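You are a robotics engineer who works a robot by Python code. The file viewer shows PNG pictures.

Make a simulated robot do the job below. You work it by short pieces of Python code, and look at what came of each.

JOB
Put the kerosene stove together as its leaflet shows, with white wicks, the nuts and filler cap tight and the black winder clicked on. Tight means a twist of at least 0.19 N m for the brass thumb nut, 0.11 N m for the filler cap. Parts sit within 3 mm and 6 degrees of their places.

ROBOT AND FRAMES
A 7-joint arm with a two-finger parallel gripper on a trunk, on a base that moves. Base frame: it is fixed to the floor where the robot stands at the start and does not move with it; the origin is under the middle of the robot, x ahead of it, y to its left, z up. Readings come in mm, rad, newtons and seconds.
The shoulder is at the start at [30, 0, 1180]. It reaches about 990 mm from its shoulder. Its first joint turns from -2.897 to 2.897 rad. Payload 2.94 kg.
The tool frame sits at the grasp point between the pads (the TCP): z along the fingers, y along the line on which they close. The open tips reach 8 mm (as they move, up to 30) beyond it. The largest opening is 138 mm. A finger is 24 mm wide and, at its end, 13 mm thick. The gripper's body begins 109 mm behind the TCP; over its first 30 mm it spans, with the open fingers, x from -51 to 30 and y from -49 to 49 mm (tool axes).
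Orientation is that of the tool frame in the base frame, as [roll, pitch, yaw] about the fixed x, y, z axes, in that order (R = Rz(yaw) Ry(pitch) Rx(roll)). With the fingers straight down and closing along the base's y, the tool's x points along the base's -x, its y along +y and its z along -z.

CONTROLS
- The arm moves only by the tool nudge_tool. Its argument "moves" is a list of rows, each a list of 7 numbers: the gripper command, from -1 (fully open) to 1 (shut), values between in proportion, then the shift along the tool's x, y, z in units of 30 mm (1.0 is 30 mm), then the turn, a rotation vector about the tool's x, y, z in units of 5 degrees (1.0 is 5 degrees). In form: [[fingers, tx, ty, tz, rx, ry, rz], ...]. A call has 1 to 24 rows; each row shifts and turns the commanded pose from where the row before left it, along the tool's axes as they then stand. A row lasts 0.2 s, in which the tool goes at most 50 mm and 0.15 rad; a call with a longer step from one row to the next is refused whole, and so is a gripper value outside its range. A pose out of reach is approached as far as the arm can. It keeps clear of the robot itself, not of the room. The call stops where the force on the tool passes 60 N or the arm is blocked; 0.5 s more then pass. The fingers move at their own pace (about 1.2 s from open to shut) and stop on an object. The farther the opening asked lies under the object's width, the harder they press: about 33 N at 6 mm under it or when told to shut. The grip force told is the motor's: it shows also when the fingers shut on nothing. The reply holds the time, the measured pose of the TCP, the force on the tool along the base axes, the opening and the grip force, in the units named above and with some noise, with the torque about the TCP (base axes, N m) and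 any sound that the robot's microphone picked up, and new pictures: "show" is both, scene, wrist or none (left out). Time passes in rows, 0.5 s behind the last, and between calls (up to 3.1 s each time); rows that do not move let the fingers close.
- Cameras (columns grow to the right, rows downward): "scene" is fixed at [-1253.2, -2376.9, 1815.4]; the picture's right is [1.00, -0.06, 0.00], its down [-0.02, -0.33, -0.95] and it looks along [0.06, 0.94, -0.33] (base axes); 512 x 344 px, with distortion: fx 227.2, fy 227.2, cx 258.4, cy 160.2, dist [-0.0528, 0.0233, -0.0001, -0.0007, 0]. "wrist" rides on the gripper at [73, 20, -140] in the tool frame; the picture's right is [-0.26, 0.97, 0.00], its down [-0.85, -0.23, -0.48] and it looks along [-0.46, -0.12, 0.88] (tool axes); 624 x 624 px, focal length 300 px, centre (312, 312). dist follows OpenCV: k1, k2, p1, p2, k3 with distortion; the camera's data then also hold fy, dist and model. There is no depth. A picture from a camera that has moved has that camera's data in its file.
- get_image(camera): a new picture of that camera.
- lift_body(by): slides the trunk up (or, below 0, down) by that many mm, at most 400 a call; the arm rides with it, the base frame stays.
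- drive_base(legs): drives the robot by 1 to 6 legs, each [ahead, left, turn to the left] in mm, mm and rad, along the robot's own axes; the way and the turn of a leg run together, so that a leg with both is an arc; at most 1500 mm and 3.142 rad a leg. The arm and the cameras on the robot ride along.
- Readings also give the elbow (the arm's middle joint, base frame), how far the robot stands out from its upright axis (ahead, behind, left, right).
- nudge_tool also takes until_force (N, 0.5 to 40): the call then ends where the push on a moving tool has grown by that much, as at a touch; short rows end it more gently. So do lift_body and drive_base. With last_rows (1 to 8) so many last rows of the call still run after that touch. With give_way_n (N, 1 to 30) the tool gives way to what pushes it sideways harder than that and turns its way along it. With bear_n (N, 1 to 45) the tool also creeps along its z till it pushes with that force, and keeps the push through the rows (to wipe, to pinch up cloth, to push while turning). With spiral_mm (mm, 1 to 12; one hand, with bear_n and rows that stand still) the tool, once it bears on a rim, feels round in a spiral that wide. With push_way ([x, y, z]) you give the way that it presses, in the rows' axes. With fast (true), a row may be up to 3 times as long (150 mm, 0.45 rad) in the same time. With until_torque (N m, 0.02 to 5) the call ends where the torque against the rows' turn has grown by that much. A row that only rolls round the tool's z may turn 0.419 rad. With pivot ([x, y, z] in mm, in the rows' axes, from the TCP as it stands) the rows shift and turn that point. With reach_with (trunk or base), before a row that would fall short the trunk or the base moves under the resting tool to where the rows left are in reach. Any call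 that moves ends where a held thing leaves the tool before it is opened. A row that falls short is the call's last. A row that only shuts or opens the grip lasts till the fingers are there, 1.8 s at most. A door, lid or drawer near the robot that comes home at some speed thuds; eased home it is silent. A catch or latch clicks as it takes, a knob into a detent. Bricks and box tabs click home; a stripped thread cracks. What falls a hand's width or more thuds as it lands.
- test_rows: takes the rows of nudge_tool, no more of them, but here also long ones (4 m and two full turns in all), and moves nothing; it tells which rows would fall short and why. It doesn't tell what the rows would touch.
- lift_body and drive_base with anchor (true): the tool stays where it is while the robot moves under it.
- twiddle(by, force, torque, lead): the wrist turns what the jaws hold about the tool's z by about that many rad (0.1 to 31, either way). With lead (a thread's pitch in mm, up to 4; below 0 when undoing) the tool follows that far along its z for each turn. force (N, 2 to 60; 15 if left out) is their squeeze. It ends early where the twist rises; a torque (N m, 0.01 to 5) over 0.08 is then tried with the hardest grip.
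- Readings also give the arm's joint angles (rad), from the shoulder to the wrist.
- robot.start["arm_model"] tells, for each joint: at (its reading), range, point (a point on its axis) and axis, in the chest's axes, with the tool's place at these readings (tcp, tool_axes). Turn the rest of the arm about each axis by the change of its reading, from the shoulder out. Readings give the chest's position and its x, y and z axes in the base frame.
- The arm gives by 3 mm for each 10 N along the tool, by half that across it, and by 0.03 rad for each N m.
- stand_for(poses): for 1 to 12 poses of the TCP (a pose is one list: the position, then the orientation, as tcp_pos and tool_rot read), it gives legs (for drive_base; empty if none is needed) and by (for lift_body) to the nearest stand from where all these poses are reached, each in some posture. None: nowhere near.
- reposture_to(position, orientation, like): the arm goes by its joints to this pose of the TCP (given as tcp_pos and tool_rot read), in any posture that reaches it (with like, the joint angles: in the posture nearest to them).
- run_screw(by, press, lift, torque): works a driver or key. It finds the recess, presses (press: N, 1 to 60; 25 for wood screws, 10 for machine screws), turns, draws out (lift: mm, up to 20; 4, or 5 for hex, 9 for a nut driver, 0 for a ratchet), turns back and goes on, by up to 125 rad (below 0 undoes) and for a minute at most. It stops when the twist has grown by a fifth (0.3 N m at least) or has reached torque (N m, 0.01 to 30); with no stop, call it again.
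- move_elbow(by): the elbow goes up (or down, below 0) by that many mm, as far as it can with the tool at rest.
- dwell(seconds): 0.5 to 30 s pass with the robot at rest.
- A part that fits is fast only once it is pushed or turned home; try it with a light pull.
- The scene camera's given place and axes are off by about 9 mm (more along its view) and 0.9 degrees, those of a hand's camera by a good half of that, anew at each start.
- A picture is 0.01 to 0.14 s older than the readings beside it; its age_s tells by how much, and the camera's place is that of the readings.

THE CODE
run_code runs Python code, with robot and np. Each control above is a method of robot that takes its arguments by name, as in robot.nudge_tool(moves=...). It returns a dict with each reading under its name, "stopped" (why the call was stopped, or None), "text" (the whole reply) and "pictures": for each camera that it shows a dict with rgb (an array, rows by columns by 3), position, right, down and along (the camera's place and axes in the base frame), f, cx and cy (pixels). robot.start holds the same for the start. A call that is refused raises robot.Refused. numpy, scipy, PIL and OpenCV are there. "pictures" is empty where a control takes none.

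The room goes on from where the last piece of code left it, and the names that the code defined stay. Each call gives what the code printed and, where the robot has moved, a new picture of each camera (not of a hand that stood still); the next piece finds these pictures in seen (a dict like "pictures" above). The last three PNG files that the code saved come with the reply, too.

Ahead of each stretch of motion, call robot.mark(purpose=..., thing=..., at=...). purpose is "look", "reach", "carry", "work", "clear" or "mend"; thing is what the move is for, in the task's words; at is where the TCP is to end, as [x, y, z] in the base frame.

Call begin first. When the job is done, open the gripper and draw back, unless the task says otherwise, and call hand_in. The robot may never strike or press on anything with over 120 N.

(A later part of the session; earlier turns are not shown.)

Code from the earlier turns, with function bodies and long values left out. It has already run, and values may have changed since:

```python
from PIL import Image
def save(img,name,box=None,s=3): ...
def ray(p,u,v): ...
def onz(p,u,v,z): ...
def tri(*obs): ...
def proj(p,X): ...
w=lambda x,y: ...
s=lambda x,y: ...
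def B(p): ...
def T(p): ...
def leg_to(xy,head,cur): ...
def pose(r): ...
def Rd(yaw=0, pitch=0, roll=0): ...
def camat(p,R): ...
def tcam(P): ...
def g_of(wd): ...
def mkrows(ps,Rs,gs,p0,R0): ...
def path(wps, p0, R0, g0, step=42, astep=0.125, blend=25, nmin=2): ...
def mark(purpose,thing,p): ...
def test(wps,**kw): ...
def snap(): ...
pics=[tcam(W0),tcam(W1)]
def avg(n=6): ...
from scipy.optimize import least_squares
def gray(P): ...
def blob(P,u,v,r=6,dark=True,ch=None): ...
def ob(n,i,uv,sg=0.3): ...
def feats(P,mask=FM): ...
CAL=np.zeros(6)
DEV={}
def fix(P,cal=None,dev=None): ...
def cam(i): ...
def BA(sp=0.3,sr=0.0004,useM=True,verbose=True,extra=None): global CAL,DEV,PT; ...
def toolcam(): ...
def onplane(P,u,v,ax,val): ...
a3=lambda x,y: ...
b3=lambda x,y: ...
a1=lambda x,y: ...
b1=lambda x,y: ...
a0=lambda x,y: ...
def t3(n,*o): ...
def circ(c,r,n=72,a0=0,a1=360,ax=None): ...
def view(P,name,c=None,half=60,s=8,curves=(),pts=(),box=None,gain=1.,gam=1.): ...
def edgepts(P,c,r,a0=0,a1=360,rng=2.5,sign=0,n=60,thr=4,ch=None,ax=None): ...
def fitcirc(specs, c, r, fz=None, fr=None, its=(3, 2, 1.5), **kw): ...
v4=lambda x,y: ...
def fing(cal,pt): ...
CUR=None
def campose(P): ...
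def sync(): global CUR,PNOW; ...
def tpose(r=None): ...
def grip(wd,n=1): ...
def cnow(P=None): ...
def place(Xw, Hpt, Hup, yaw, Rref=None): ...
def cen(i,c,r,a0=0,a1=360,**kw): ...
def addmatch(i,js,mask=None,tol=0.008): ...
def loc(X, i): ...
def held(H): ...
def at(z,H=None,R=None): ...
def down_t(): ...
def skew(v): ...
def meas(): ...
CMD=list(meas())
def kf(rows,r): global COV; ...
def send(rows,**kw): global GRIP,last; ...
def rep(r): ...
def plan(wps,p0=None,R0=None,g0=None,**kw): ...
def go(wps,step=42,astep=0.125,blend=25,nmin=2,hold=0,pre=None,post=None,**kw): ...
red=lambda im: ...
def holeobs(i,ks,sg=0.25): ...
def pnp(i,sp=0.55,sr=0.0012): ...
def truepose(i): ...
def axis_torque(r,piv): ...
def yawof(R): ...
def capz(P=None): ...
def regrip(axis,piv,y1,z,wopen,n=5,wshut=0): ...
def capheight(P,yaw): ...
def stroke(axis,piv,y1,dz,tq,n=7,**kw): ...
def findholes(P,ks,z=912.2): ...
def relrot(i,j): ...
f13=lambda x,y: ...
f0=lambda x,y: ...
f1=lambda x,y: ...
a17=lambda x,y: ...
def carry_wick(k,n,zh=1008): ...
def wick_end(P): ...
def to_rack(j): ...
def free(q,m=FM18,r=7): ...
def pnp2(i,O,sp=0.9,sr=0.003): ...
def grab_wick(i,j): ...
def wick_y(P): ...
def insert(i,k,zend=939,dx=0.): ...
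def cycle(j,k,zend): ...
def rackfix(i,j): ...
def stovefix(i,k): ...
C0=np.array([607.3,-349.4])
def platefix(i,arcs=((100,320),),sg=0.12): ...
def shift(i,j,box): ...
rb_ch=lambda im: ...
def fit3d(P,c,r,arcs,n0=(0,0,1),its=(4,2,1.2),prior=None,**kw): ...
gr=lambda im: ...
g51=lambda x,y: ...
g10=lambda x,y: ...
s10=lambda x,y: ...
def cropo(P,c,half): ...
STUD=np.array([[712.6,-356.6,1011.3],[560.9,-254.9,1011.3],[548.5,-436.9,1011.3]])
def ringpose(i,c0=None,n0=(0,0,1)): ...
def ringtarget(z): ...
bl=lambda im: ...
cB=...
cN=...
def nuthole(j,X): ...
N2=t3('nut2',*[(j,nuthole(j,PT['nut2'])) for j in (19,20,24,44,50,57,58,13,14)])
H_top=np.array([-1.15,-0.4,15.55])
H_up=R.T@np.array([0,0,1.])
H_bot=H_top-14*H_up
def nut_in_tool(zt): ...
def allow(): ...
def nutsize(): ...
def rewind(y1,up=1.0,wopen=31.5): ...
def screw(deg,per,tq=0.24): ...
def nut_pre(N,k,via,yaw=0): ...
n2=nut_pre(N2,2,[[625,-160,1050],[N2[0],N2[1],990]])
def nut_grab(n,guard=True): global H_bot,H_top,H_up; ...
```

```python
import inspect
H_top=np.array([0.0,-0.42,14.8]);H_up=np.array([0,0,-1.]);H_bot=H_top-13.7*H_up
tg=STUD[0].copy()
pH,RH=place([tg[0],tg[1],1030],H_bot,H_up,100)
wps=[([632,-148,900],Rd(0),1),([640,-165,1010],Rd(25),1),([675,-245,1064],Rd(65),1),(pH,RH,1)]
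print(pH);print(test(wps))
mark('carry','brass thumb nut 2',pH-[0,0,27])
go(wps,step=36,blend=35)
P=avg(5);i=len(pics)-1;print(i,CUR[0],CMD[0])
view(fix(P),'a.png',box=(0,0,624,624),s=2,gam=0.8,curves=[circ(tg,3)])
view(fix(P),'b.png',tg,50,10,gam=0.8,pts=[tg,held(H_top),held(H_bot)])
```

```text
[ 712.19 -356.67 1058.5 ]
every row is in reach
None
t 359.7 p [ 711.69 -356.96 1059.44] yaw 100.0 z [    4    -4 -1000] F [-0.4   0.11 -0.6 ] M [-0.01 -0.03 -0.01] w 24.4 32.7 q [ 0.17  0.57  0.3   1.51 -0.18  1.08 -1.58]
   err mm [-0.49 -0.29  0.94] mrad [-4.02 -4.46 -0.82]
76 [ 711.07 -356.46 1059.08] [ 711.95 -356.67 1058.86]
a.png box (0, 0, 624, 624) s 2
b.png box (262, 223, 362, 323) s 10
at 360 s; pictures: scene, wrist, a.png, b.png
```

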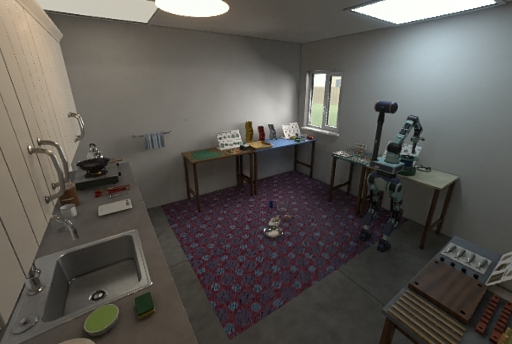

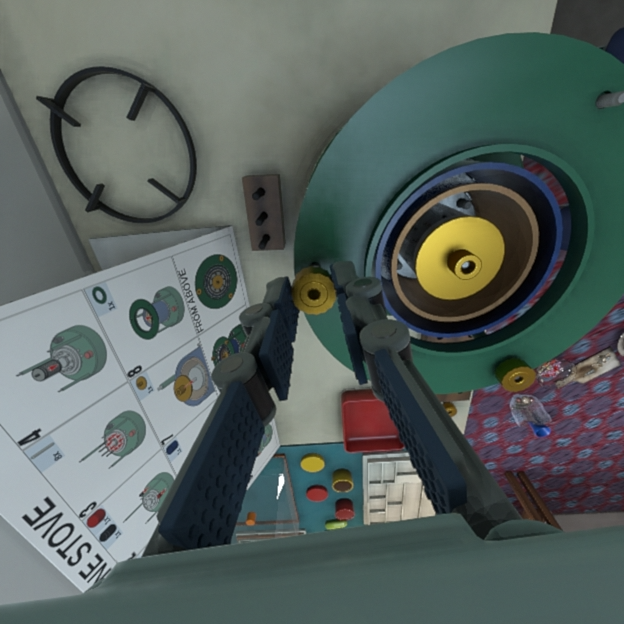

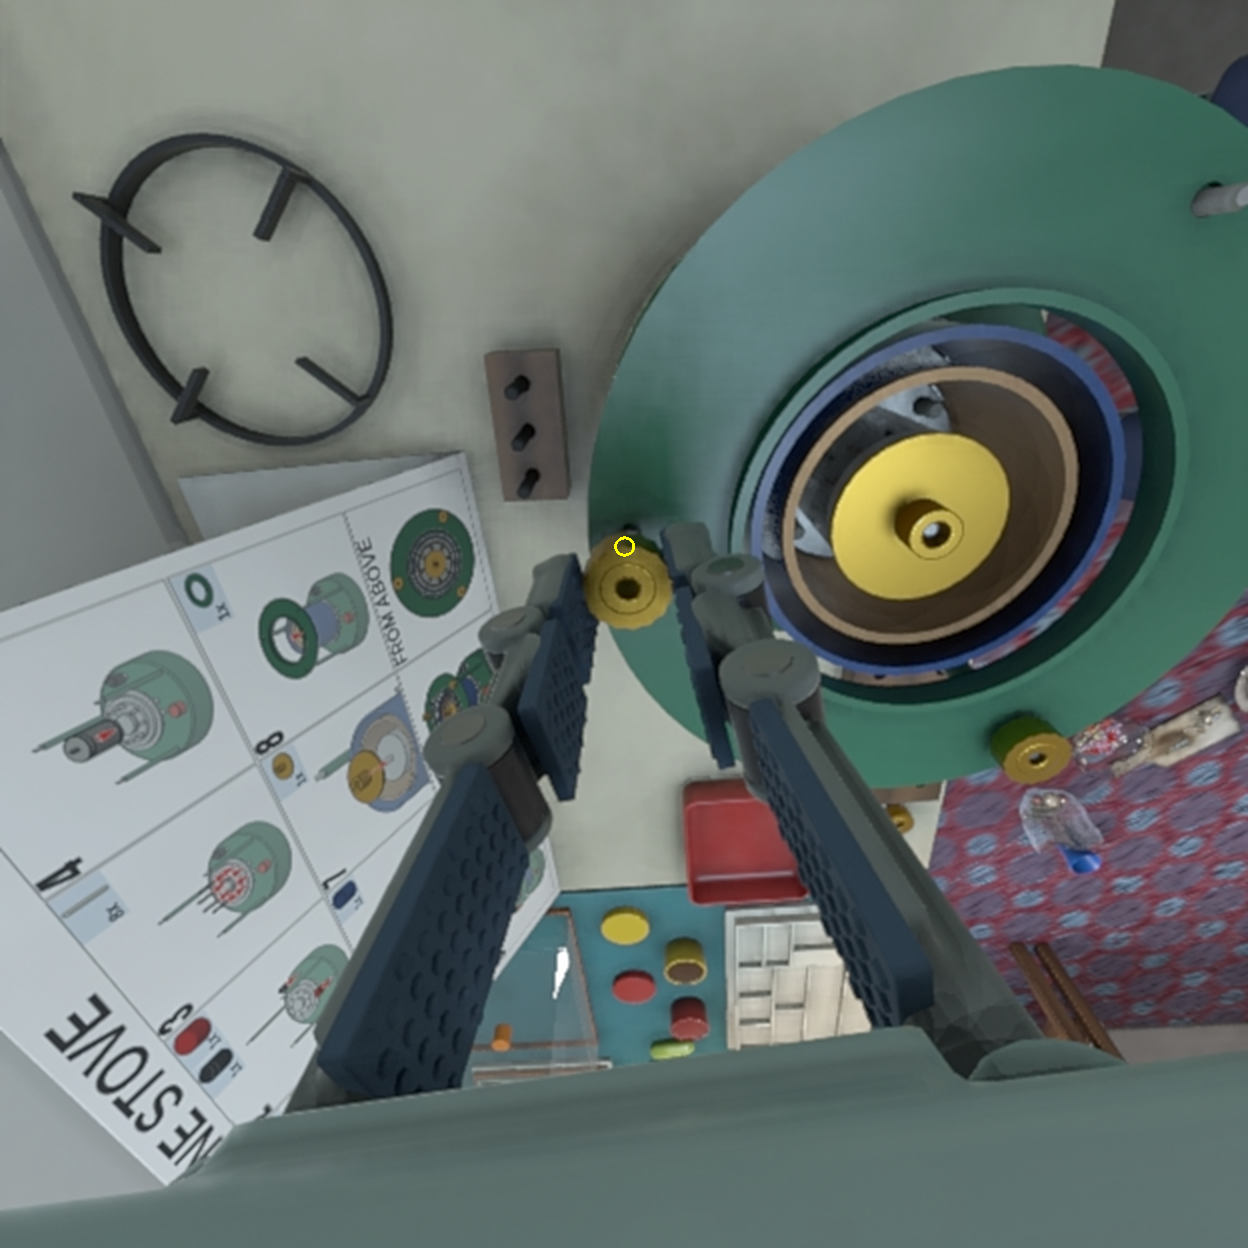

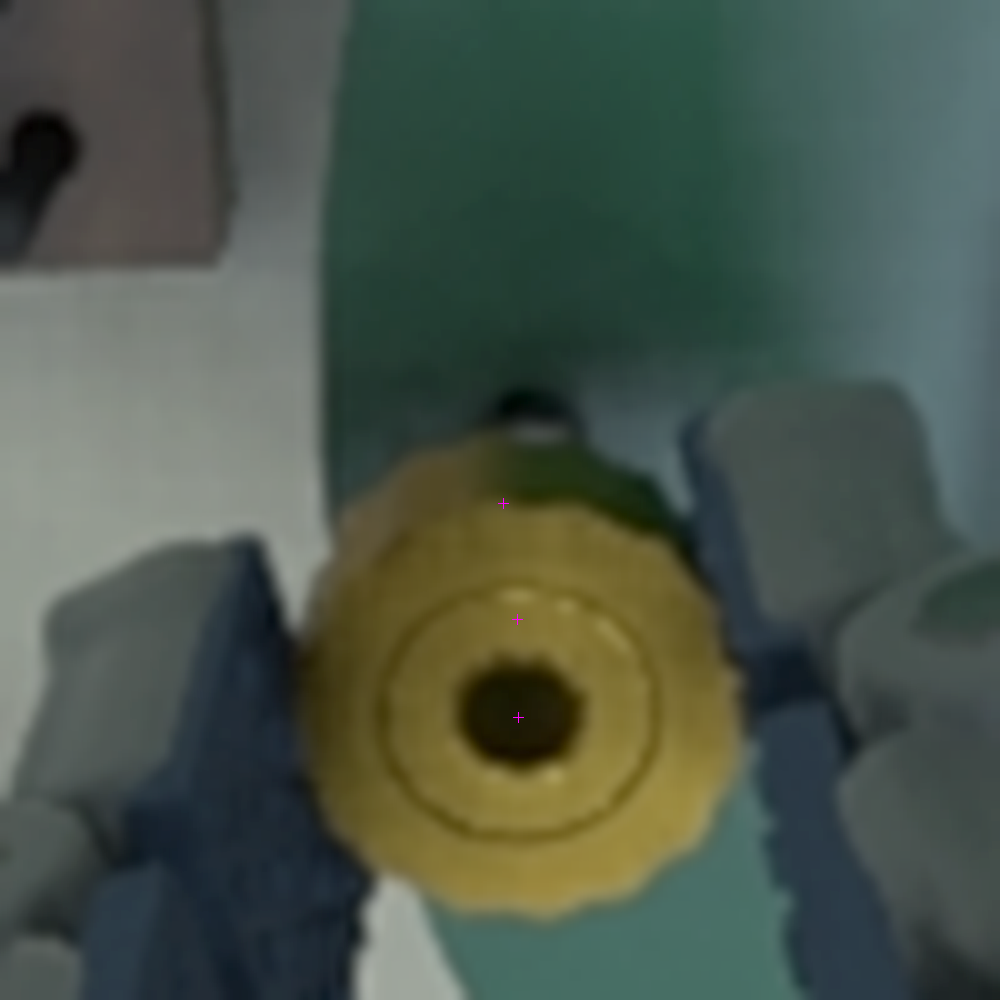

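```python
P=fix(pics[76])
ims=[]
ims.append(view(P,None,[*STUD[0][:2],1001],20,14,gam=0.6,curves=[circ([*STUD[0][:2],999.5],4.2)],pts=[STUD[0]]))
ims.append(view(P,None,[*STUD[2][:2],1005],20,14,gam=0.7,curves=[circ([*STUD[2][:2],999.5],4.2)],pts=[STUD[2]]))
ims.append(view(P,None,[*STUD[1][:2],1008],20,14,gam=0.7,curves=[circ([*STUD[1][:2],1013.2],12.6)],pts=[[*STUD[1][:2],1013.2]]))
Image.fromarray(np.hstack(ims)).save('a.png')
print(cB,cN)
view(P,'b.png',[*C0[:2],1000],150,4,gam=0.7,curves=[circ(cB,63.2),circ(cN,50.85),circ([*C0[:2],1008.5],71.5),circ([*C0[:2],999.5],120.3)])
```

```text
[ 606.6  -349.24  992.81] [ 606.7  -349.65  989.79]
b.png box (316, 113, 616, 413) s 4
at 360 s; pictures: a.png, b.png
```

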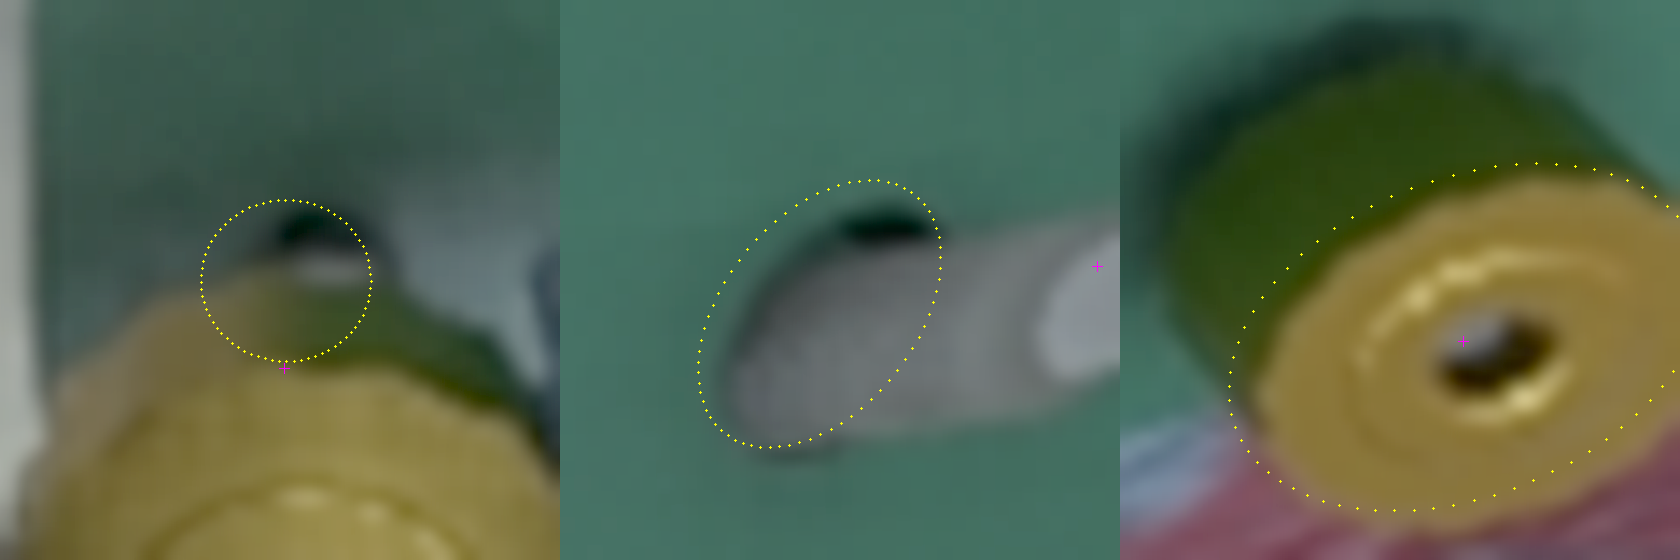

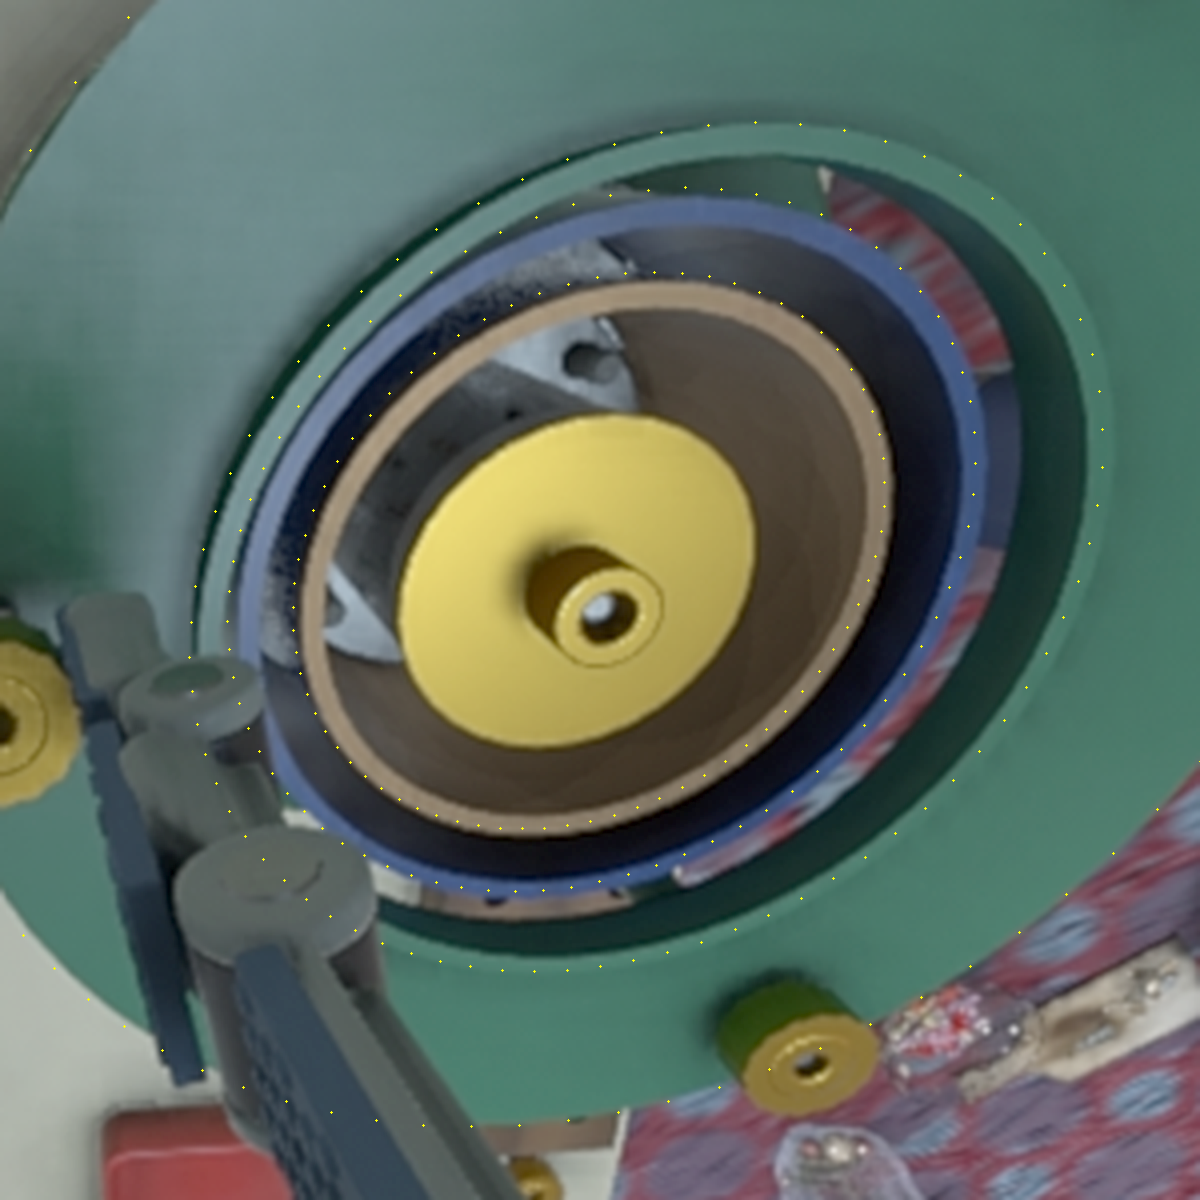

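```python
view(P,'a.png',box=(584,80,624,120),s=24,gam=0.8)
view(P,'b.png',box=(490,350,540,400),s=20,gam=0.8)
```

```text
a.png box (584, 80, 624, 120) s 24
b.png box (490, 350, 540, 400) s 20
at 360 s; pictures: a.png, b.png
```

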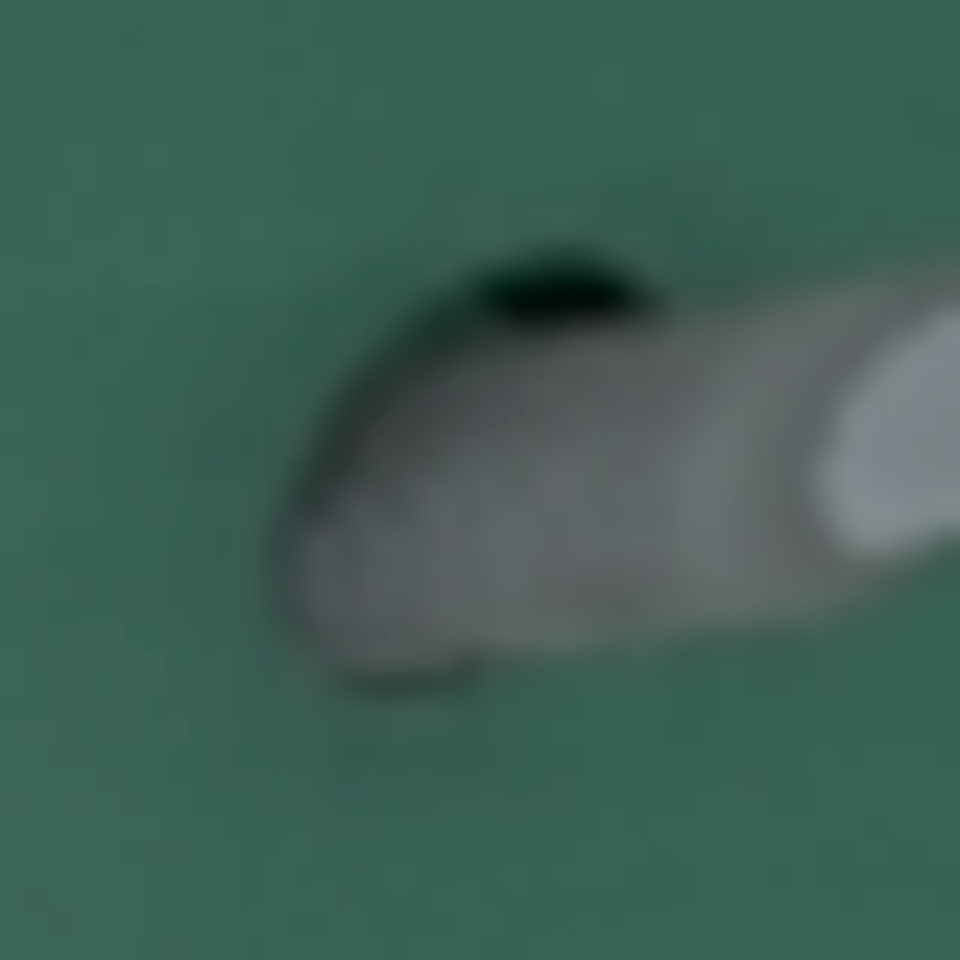

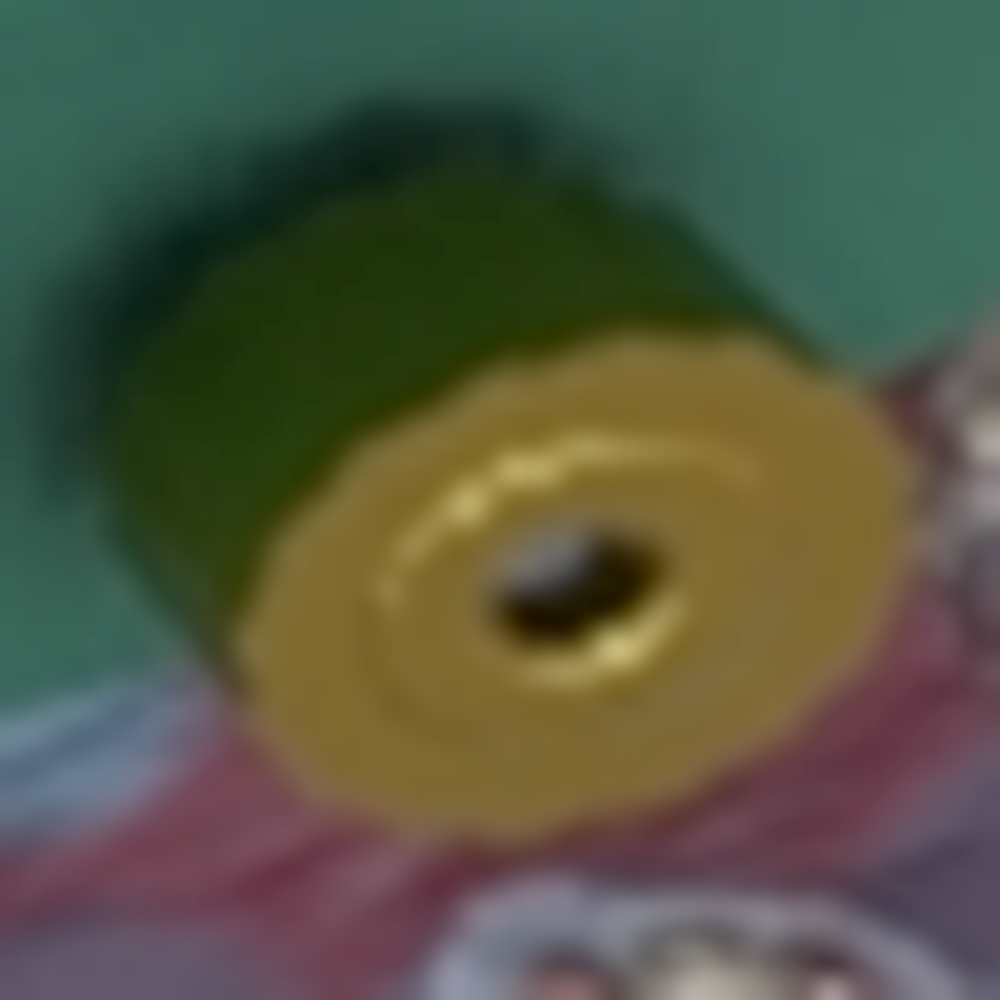

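```python
def pnp3(i,O,circs,sp=1.2,sr=0.004,its=(3,2,1.5)):
    sc=np.array([.001]*3+[1]*3);y=np.zeros(6)
    for rng in its:
        P0=fix(pics[i],CAL,y*sc)
        E=[(c,r,edgepts(P0,c,r,a0,a1,rng=rng,**kw),s) for c,r,a0,a1,kw,s in circs]
        def res(y):
            x=y*sc;P=fix(pics[i],CAL,x);out=[(proj(P,X)-uv)/s for X,uv,s in O]+[x[:3]/sr,x[3:]/sp]
            for c,r,e,s in E:
                d=P['along']+np.outer((e[:,0]-312)/299.6,P['right'])+np.outer((e[:,1]-312)/299.6,P['down'])
                t=(c[2]-P['position'][2])/d[:,2];X=P['position']+d*t[:,None]
                out.append((np.hypot(X[:,0]-c[0],X[:,1]-c[1])-r)*299.6/t/s)
            return np.concatenate(out)
        s_=least_squares(res,y,loss='cauchy',f_scale=1.);y=s_.x
    DEV[i]=y*sc;print('pnp',i,y,'res',np.round(s_.fun[:2*len(O)],1),'med',np.median(abs(s_.fun)),[len(e[2]) for e in E])
    return truepose(i)
O=[(np.array([*STUD[1][:2],1013.2]),np.array([518.9,379.35]),0.6),(STUD[2],np.array([623,97.5]),1.0)]
circs=[(cN,50.85,0,360,dict(sign=-1,ch=rb_ch),2.0)]
pt,Rt=pnp3(76,O,circs);print(pt,CMD[0],'nut bottom',pt+Rt@H_bot,'stud',STUD[0])
P=cam(76)
ims=[]
ims.append(view(P,None,[*STUD[0][:2],1001],20,14,gam=0.6,curves=[circ([*STUD[0][:2],999.5],3.8)],pts=[STUD[0]]))
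ims.append(view(P,None,[*STUD[2][:2],1005],20,14,gam=0.7,curves=[circ([*STUD[2][:2],999.5],3.8)],pts=[STUD[2]]))
ims.append(view(P,None,[*STUD[1][:2],1008],20,14,gam=0.7,curves=[circ([*STUD[1][:2],1013.2],12.6)],pts=[[*STUD[1][:2],1013.2]]))
Image.fromarray(np.hstack(ims)).save('a.png')
view(P,'b.png',box=(270,20,624,400),s=4,gam=0.7,curves=[circ(cB,63.2),circ(cN,50.85),circ([*C0[:2],1008.5],71.5),circ([*C0[:2],999.5],120.3)])
```

```text
pnp 76 [-4.75 -1.14 -2.58  0.86 -0.6   0.18] res [-0.1  1.2  0.6 -0.1] med 0.10439811999803145 [60]
[ 712.28 -357.75 1058.92] [ 711.95 -356.67 1058.86] nut bottom [ 712.85 -357.94 1030.42] stud [ 712.6 -356.6 1011.3]
b.png box (270, 20, 624, 400) s 4
at 360 s; pictures: a.png, b.png
```

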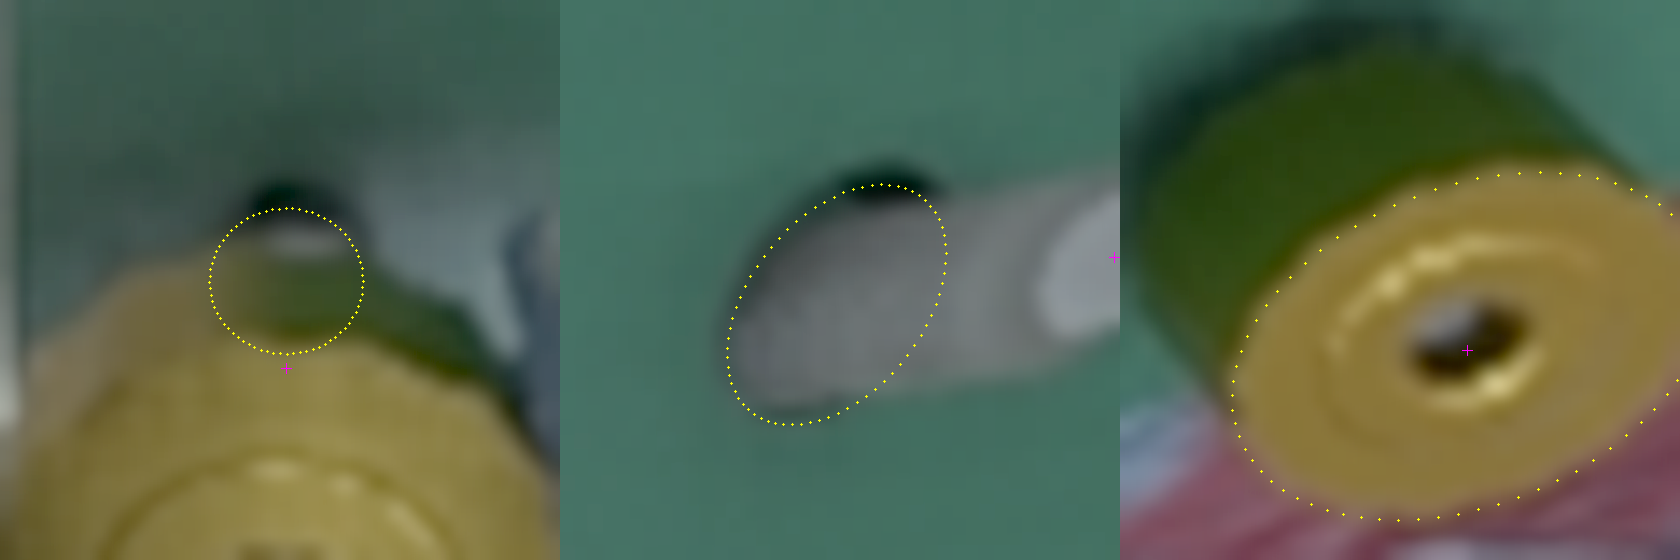

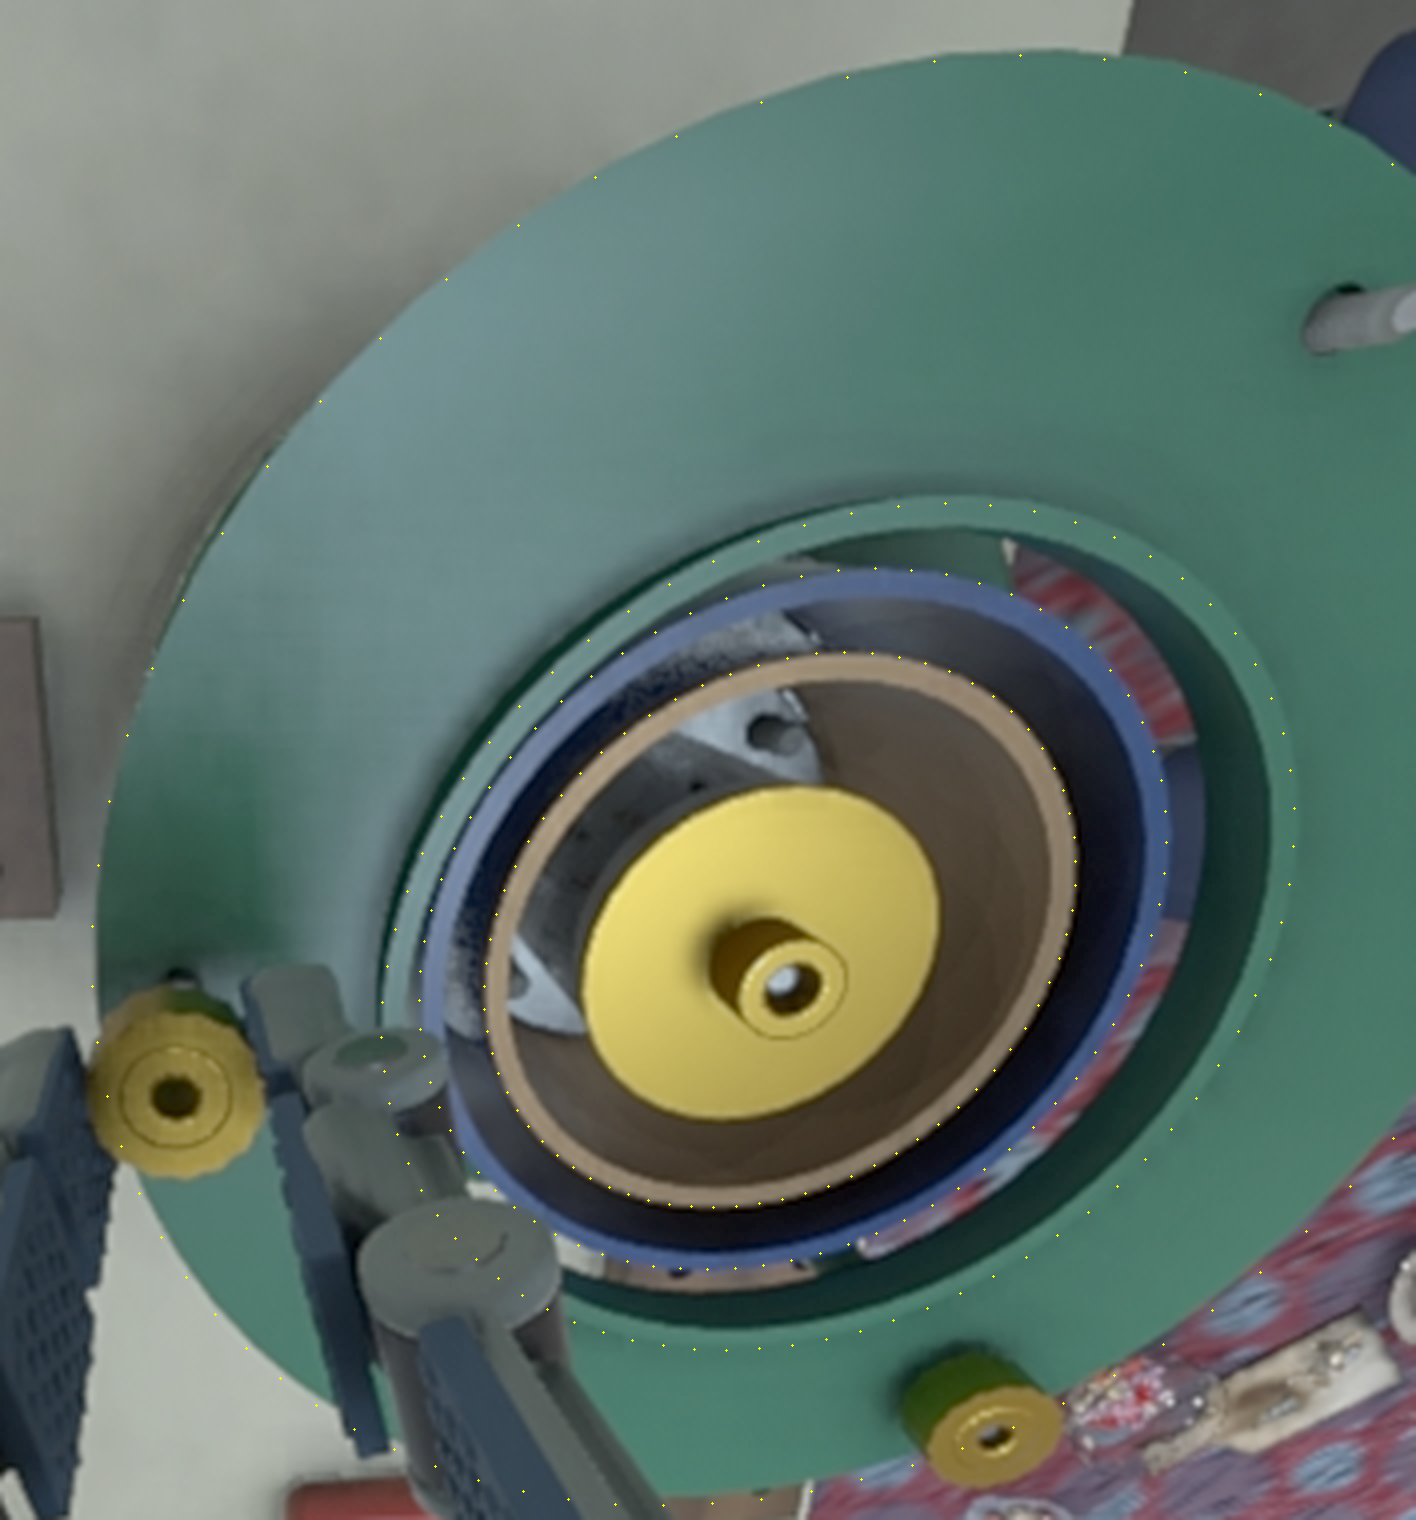

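```python
c=CMD[0].copy();Q=Rd(100)
d=np.array([-0.4,1.1,0])
r=go([(c+d+[0,0,-14],Q,1),(c+d+[0,0,-31],Q,1)],step=3.0,blend=1,until_force=4)
print(r['stopped'],meas()[0])
P=avg(4);i=len(pics)-1;print(i,CUR[0],CMD[0],held(H_bot))
view(fix(P),'a.png',tg,50,10,gam=0.8,pts=[tg,held(H_top)])
```

```text
t 362.1 p [ 712.3  -356.11 1040.01] yaw 99.8 z [    5    -3 -1000] F [ 0.42  0.33 -0.1 ] M [-0.01 -0.04  0.03] w 24.4 33.2 q [ 0.17  0.59  0.29  1.53 -0.19  1.04 -1.57]
   >> stopped in row 9: the force on the tool changed by as much as was asked; the commanded pose now lies on the row's line, as far along as the tool got
stopped in row 9: the force on the tool changed by as much as was asked; the commanded pose now lies on the row's line, as far along as the tool got [ 712.3  -356.11 1040.01]
77 [ 711.92 -355.37 1040.82] [ 712.3  -356.11 1040.01] [ 712.51 -355.35 1012.32]
a.png box (263, 232, 363, 332) s 10
at 362 s; pictures: scene, wrist, a.png
```

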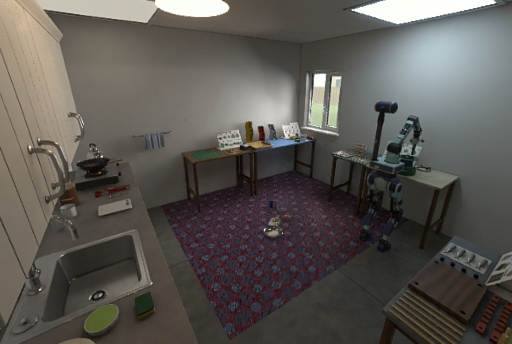

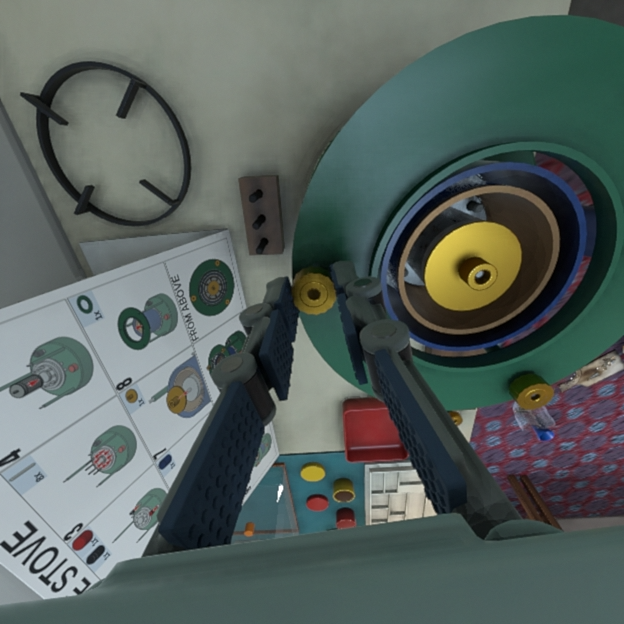

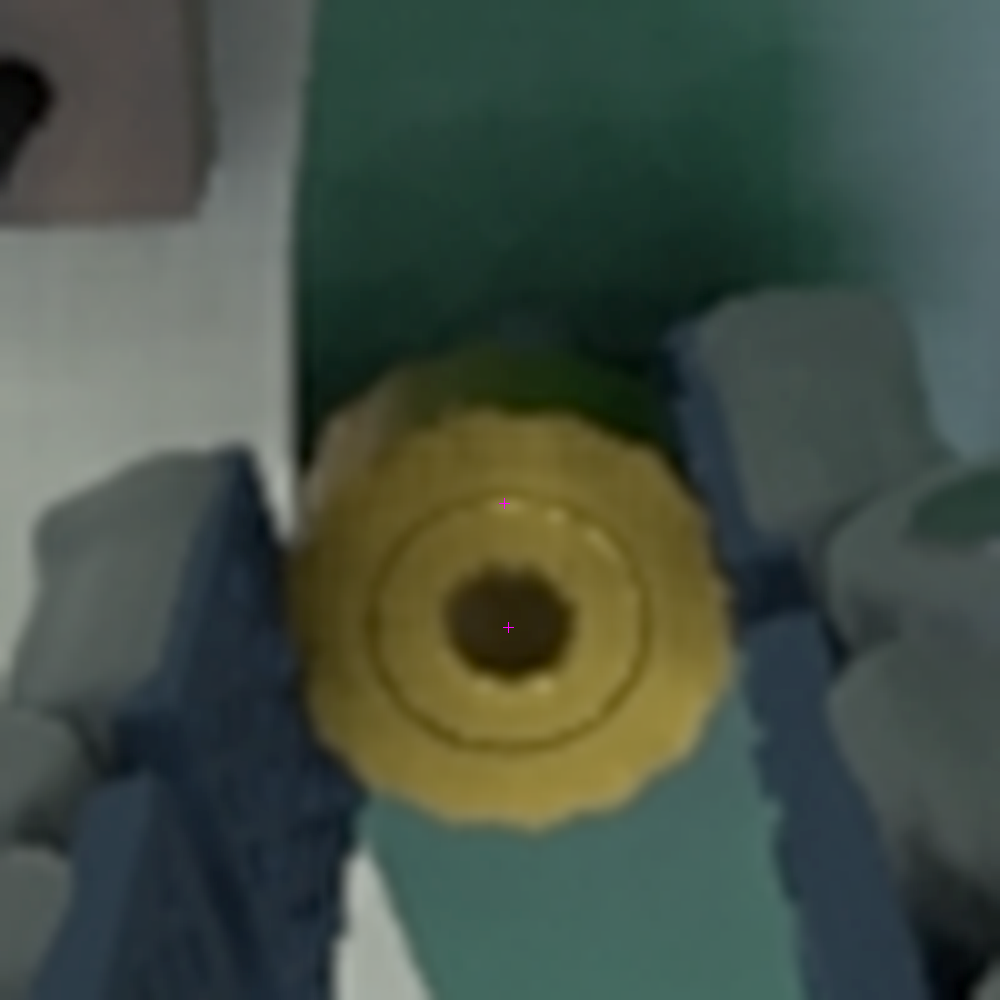

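```python
P=fix(pics[77])
c1,r1=fitcirc([(P,0,360)],[*STUD[1][:2],1013.2],12.3,fz=1013.2,sign=-1,ch=rb_ch,its=(4,2,1.5))
uvL=proj(P,c1);print(uvL)
pt,Rt=pnp3(77,[(np.array([*STUD[1][:2],1013.2]),uvL,0.6)],circs);print(pt,CMD[0],'nut bottom',pt+Rt@H_bot,'stud',STUD[0])
for j in (76,77):
    P=cam(j)
    print(j);fitcirc([(P,-60,-10),(P,-140,-60)],[*C0[:2],999.5],120.3,fz=999.5,fr=120.3,its=(4,2))
    fitcirc([(P,-140,-10),(P,20,85)],[*C0[:2],999.5],120.3,fz=999.5,its=(4,2))
    fitcirc([(P,0,360)],cN,50.85,fz=cN[2],sign=-1,ch=rb_ch)
    fitcirc([(P,0,360)],[*STUD[1][:2],1013.2],12.3,fz=1013.2,sign=-1,ch=rb_ch,its=(4,2,1.5))
    pp,RR=truepose(j);n_=onplane(P,*nuthole(j,pp+RR@H_top),pp+RR@H_top,RR[:,2]);print('H_top',RR.T@(n_-pp))
P=cam(77)
view(P,'b.png',box=(270,20,624,420),s=4,gam=0.7,curves=[circ(cB,63.2),circ(cN,50.85),circ([*C0[:2],1008.5],71.5),circ([*C0[:2],999.5],120.3),circ([*STUD[1][:2],1013.2],12.3)])
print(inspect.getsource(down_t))
```

```text
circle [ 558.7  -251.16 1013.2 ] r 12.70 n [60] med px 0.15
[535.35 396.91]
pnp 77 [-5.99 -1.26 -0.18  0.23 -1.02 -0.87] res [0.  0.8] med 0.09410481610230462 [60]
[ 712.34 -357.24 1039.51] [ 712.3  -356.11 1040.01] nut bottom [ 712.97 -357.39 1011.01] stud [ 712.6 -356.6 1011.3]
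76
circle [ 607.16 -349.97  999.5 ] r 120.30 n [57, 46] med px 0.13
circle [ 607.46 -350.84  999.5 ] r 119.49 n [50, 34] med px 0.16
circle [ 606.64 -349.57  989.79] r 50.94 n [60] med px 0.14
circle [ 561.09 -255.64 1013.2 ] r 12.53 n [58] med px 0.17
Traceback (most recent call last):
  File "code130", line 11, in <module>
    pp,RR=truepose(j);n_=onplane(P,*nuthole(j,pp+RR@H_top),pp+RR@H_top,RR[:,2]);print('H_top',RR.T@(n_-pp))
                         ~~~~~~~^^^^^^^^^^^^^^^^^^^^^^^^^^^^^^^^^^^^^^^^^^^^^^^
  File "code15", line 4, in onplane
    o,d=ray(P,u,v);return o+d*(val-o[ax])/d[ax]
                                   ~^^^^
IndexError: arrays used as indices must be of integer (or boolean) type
at 362 s; pictures: none, as the robot has not moved
```

```python
mark('work','brass thumb nut 2',[712.2,-356,1031.7])
r=send([[1,0,0,0,0,0,0]]*3,bear_n=5,spiral_mm=2.5)
print(r['text'][:900]);print(meas()[0])
```

```text
t 365.4 p [ 711.42 -354.28 1032.29] yaw 99.9 z [    0     2 -1000] F [-1.26  0.61  0.8 ] M [ 0.02 -0.06  0.  ] w 24.4 33.2 q [ 0.17  0.6   0.29  1.54 -0.19  1.03 -1.57]
   >> mean force: [-0.5, 0.03, 2.92]
   >> the tool went since the first touch: [-0.9, 0.7, -8.0]
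   >> stopped in row 3: it sank and bears again, or is held from two sides; the commanded pose is now the measured one
clock: 365.4
tcp_pos: [793.9, 46.5, 1031.8]
tool_rot: [3.141, 0.001, -0.877]
ft_force: [-1.4, -0.1, 0.8]
mean force: [-0.5, 0.03, 2.92]
torque: [0.05, -0.04, 0.0]
grip_width: 24.4
grasp_force: 33.2
joint angles: [0.169, 0.602, 0.293, 1.541, -0.19, 1.026, -1.574]
elbow: [545.7, -150.4, 1457.6]
joints allow a turn about the tool's z of: [5.411, -1.92]
the tool went since the first touch: [-0.9, 0.7, -8.0]
trunk travel left (down, up): [-399.0, 55.0]
robot x, y, heading: [305.1, -250.5, 0.517]
stands out: [625.0, 283.0, 283.0, 283.0]
chest position: [305.8, -253.7, 1177.9]
chest axes: [[0.8699, 0.4933, 0.0], [-0.4933, 0.8699, -0.0001], [-0.0001, 0.0, 1.0]]
stopped in row 3: it sank and bears again, or is held from two sides; the commanded pose is now the measured one
[ 711.42 -354.28 1032.29]
at 365 s; pictures: scene, wrist
```

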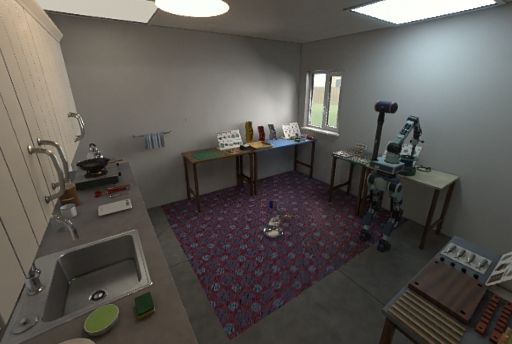

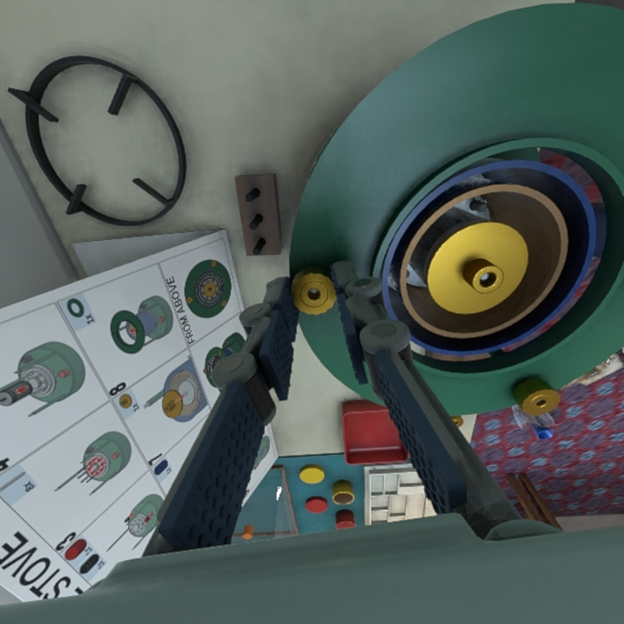

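```python
print([j['range'] for j in robot.start['arm_model']['joints']] if isinstance(robot.start['arm_model'],dict) and 'joints' in robot.start['arm_model'] else robot.start['arm_model'])
for deg in (240,270,300):
    print(deg,robot.test_rows(moves=[[1,0,0,0,0,0,deg/20/5]]*20)['text'][:300])
for deg in (-30,-60,-90):
    print(deg,robot.test_rows(moves=[[1,0,0,0,0,0,deg/10/5]]*10)['text'][:300])
```

```text
{'at': [-0.44506, 0.12043, -0.81996, 1.85214, 0.0939, 1.20777, -0.40492], 'range': [[-2.86234, 2.86234], [-1.46608, 2.05949], [-2.56563, 2.56563], [0.03491, 2.56563], [-2.86234, 2.86234], [-2.00713, 2.00713], [-3.00197, 3.00197]], 'point': [[30.0, 0.0, -140.0], [30.0, 0.0, 0.0], [41.7, 5.6, 107.2], [100.7, 6.0, 354.6], [209.3, -37.0, 346.7], [413.9, -124.7, 262.4], [414.0, -124.7, 192.4]], 'axis': [[0.0, 0.0, -1.0], [-0.4305, 0.9026, 0.0], [0.1084, 0.0517, 0.9928], [0.3614, 0.9282, -0.0878], [0.8596, -0.3682, -0.3544], [0.3937, 0.9192, -0.0001], [0.0006, -0.0004, -1.0]], 'slides': [False, False, False, False, False, False, False], 'tcp': [414.1, -124.8, -9.6], 'tool_axes': [[-1.0, -0.0002, -0.0006], [-0.0002, 1.0, -0.0004], [0.0006, -0.0004, -1.0]]}
240 every row is in reach
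270 every row is in reach
300 every row is in reach
-30 every row is in reach
-60 every row is in reach
-90 every row is in reach
at 365 s; pictures: scene, wrist
```

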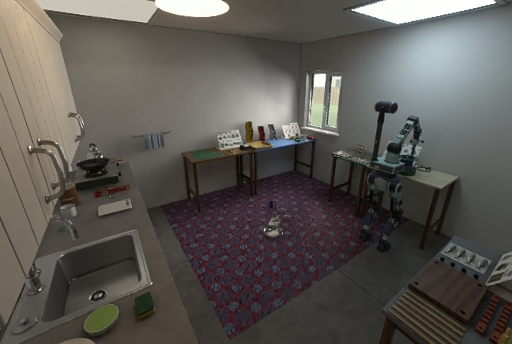

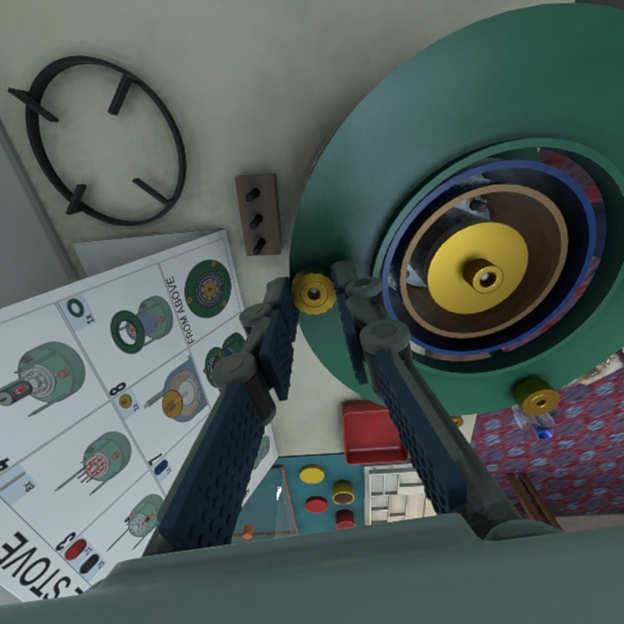

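```python
tot=0
d,r=screw(250,12.5);tot+=d;print(r['stopped'],tot)
```

```text
t 369.8 p [ 710.55 -356.59 1031.08] yaw -150.3 z [   -2     0 -1000] F [-1.11 -2.13  3.3 ] M [-0.01 -0.03  0.04] w 24.4 33.1 q [-0.48  0.68 -0.65  1.54  0.45  1.08  2.33]
== turned 250 dz -1.20 [313.78 294.5 ]
None 250.18488673037507
at 370 s; pictures: scene, wrist
```

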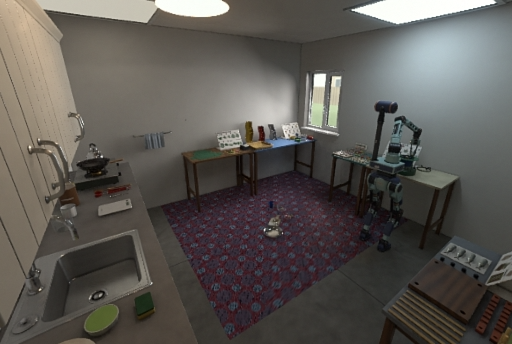

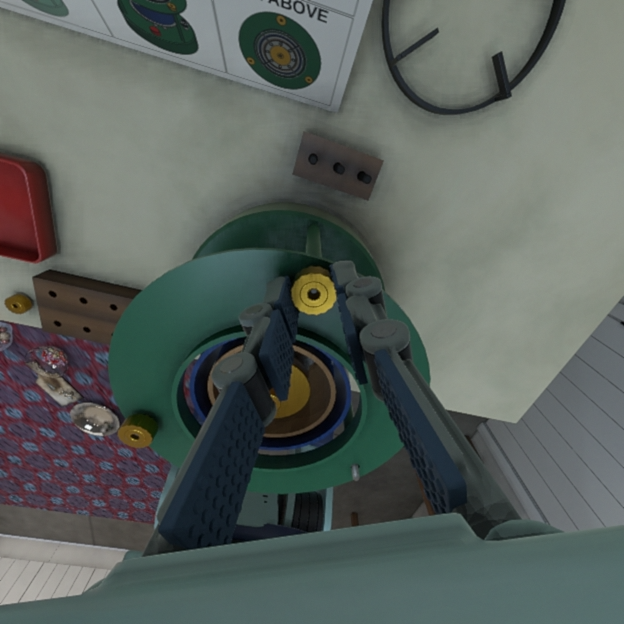

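```python
P=avg(4);print(len(pics)-1)
r=rewind(145,up=0.8)
P=avg(4);print(len(pics)-1,nutsize())
```

```text
78
t 374.4 p [ 710.92 -355.95 1030.19] yaw 144.9 z [    0    -2 -1000] F [-0.85 -1.47  0.2 ] M [-0.02  0.04  0.02] w 25.0 32.3 q [ 0.31  0.64  0.5   1.54 -0.34  1.05 -2.26]
   err mm [ 0.37  0.64 -1.69] mrad [-1.51 -2.23 -1.48]
79 [314.36 295.75]
at 374 s; pictures: scene, wrist
```

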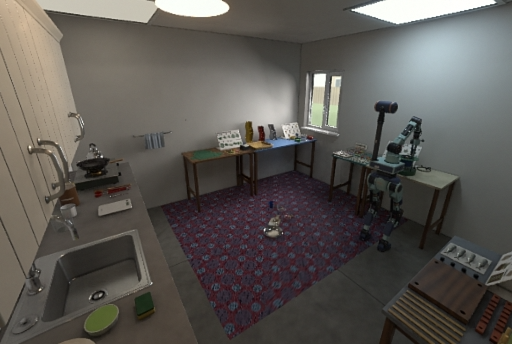

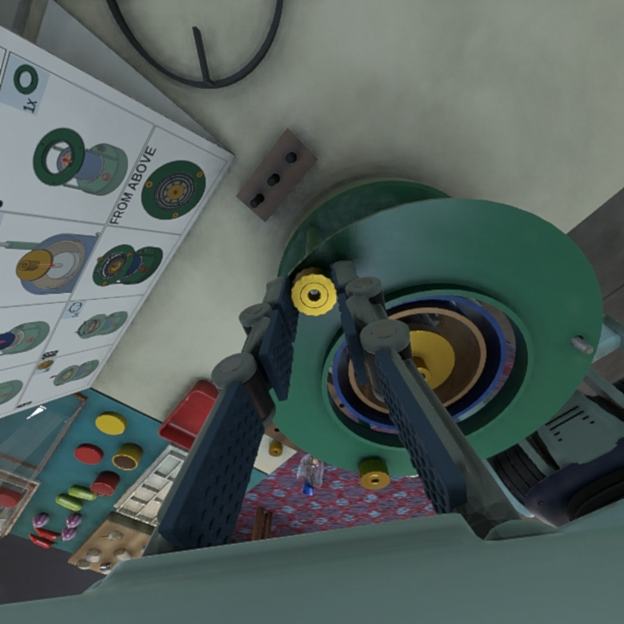

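```python
d,r=screw(306,17);tot+=d;print(r['stopped'],tot)
if not r['stopped']:
    rewind(145,up=1.5);print(nutsize())
    d,r=screw(306,17);tot+=d;print(r['stopped'],tot)
```

```text
t 378.5 p [ 710.55 -356.48 1030.47] yaw -161.3 z [    1    -2 -1000] F [-2.8  -2.66  1.7 ] M [0.01 0.04 0.03] w 25.0 32.9 q [-0.49  0.68 -0.67  1.54  0.46  1.08  2.52]
== turned 306 dz 0.28 [314.03 295.44]
None 556.40092332782
t 383.1 p [ 710.87 -355.31 1031.24] yaw 145.5 z [   -4    -2 -1000] F [-1.12 -1.55  0.4 ] M [-0.03  0.04  0.01] w 25.0 33.0 q [ 0.32  0.65  0.53  1.54 -0.36  1.06 -2.25]
   err mm [ 0.32  1.17 -0.73] mrad [0.39 4.9  8.73]
[314.29 295.37]
t 387.2 p [ 710.42 -356.07 1030.48] yaw -160.9 z [    3     2 -1000] F [-1.34 -1.53  2.1 ] M [-0.02  0.03  0.01] w 25.0 32.5 q [-0.48  0.68 -0.65  1.55  0.45  1.07  2.52]
== turned 306 dz -0.76 [313.97 294.96]
None 862.8320591432883
at 387 s; pictures: scene, wrist
```

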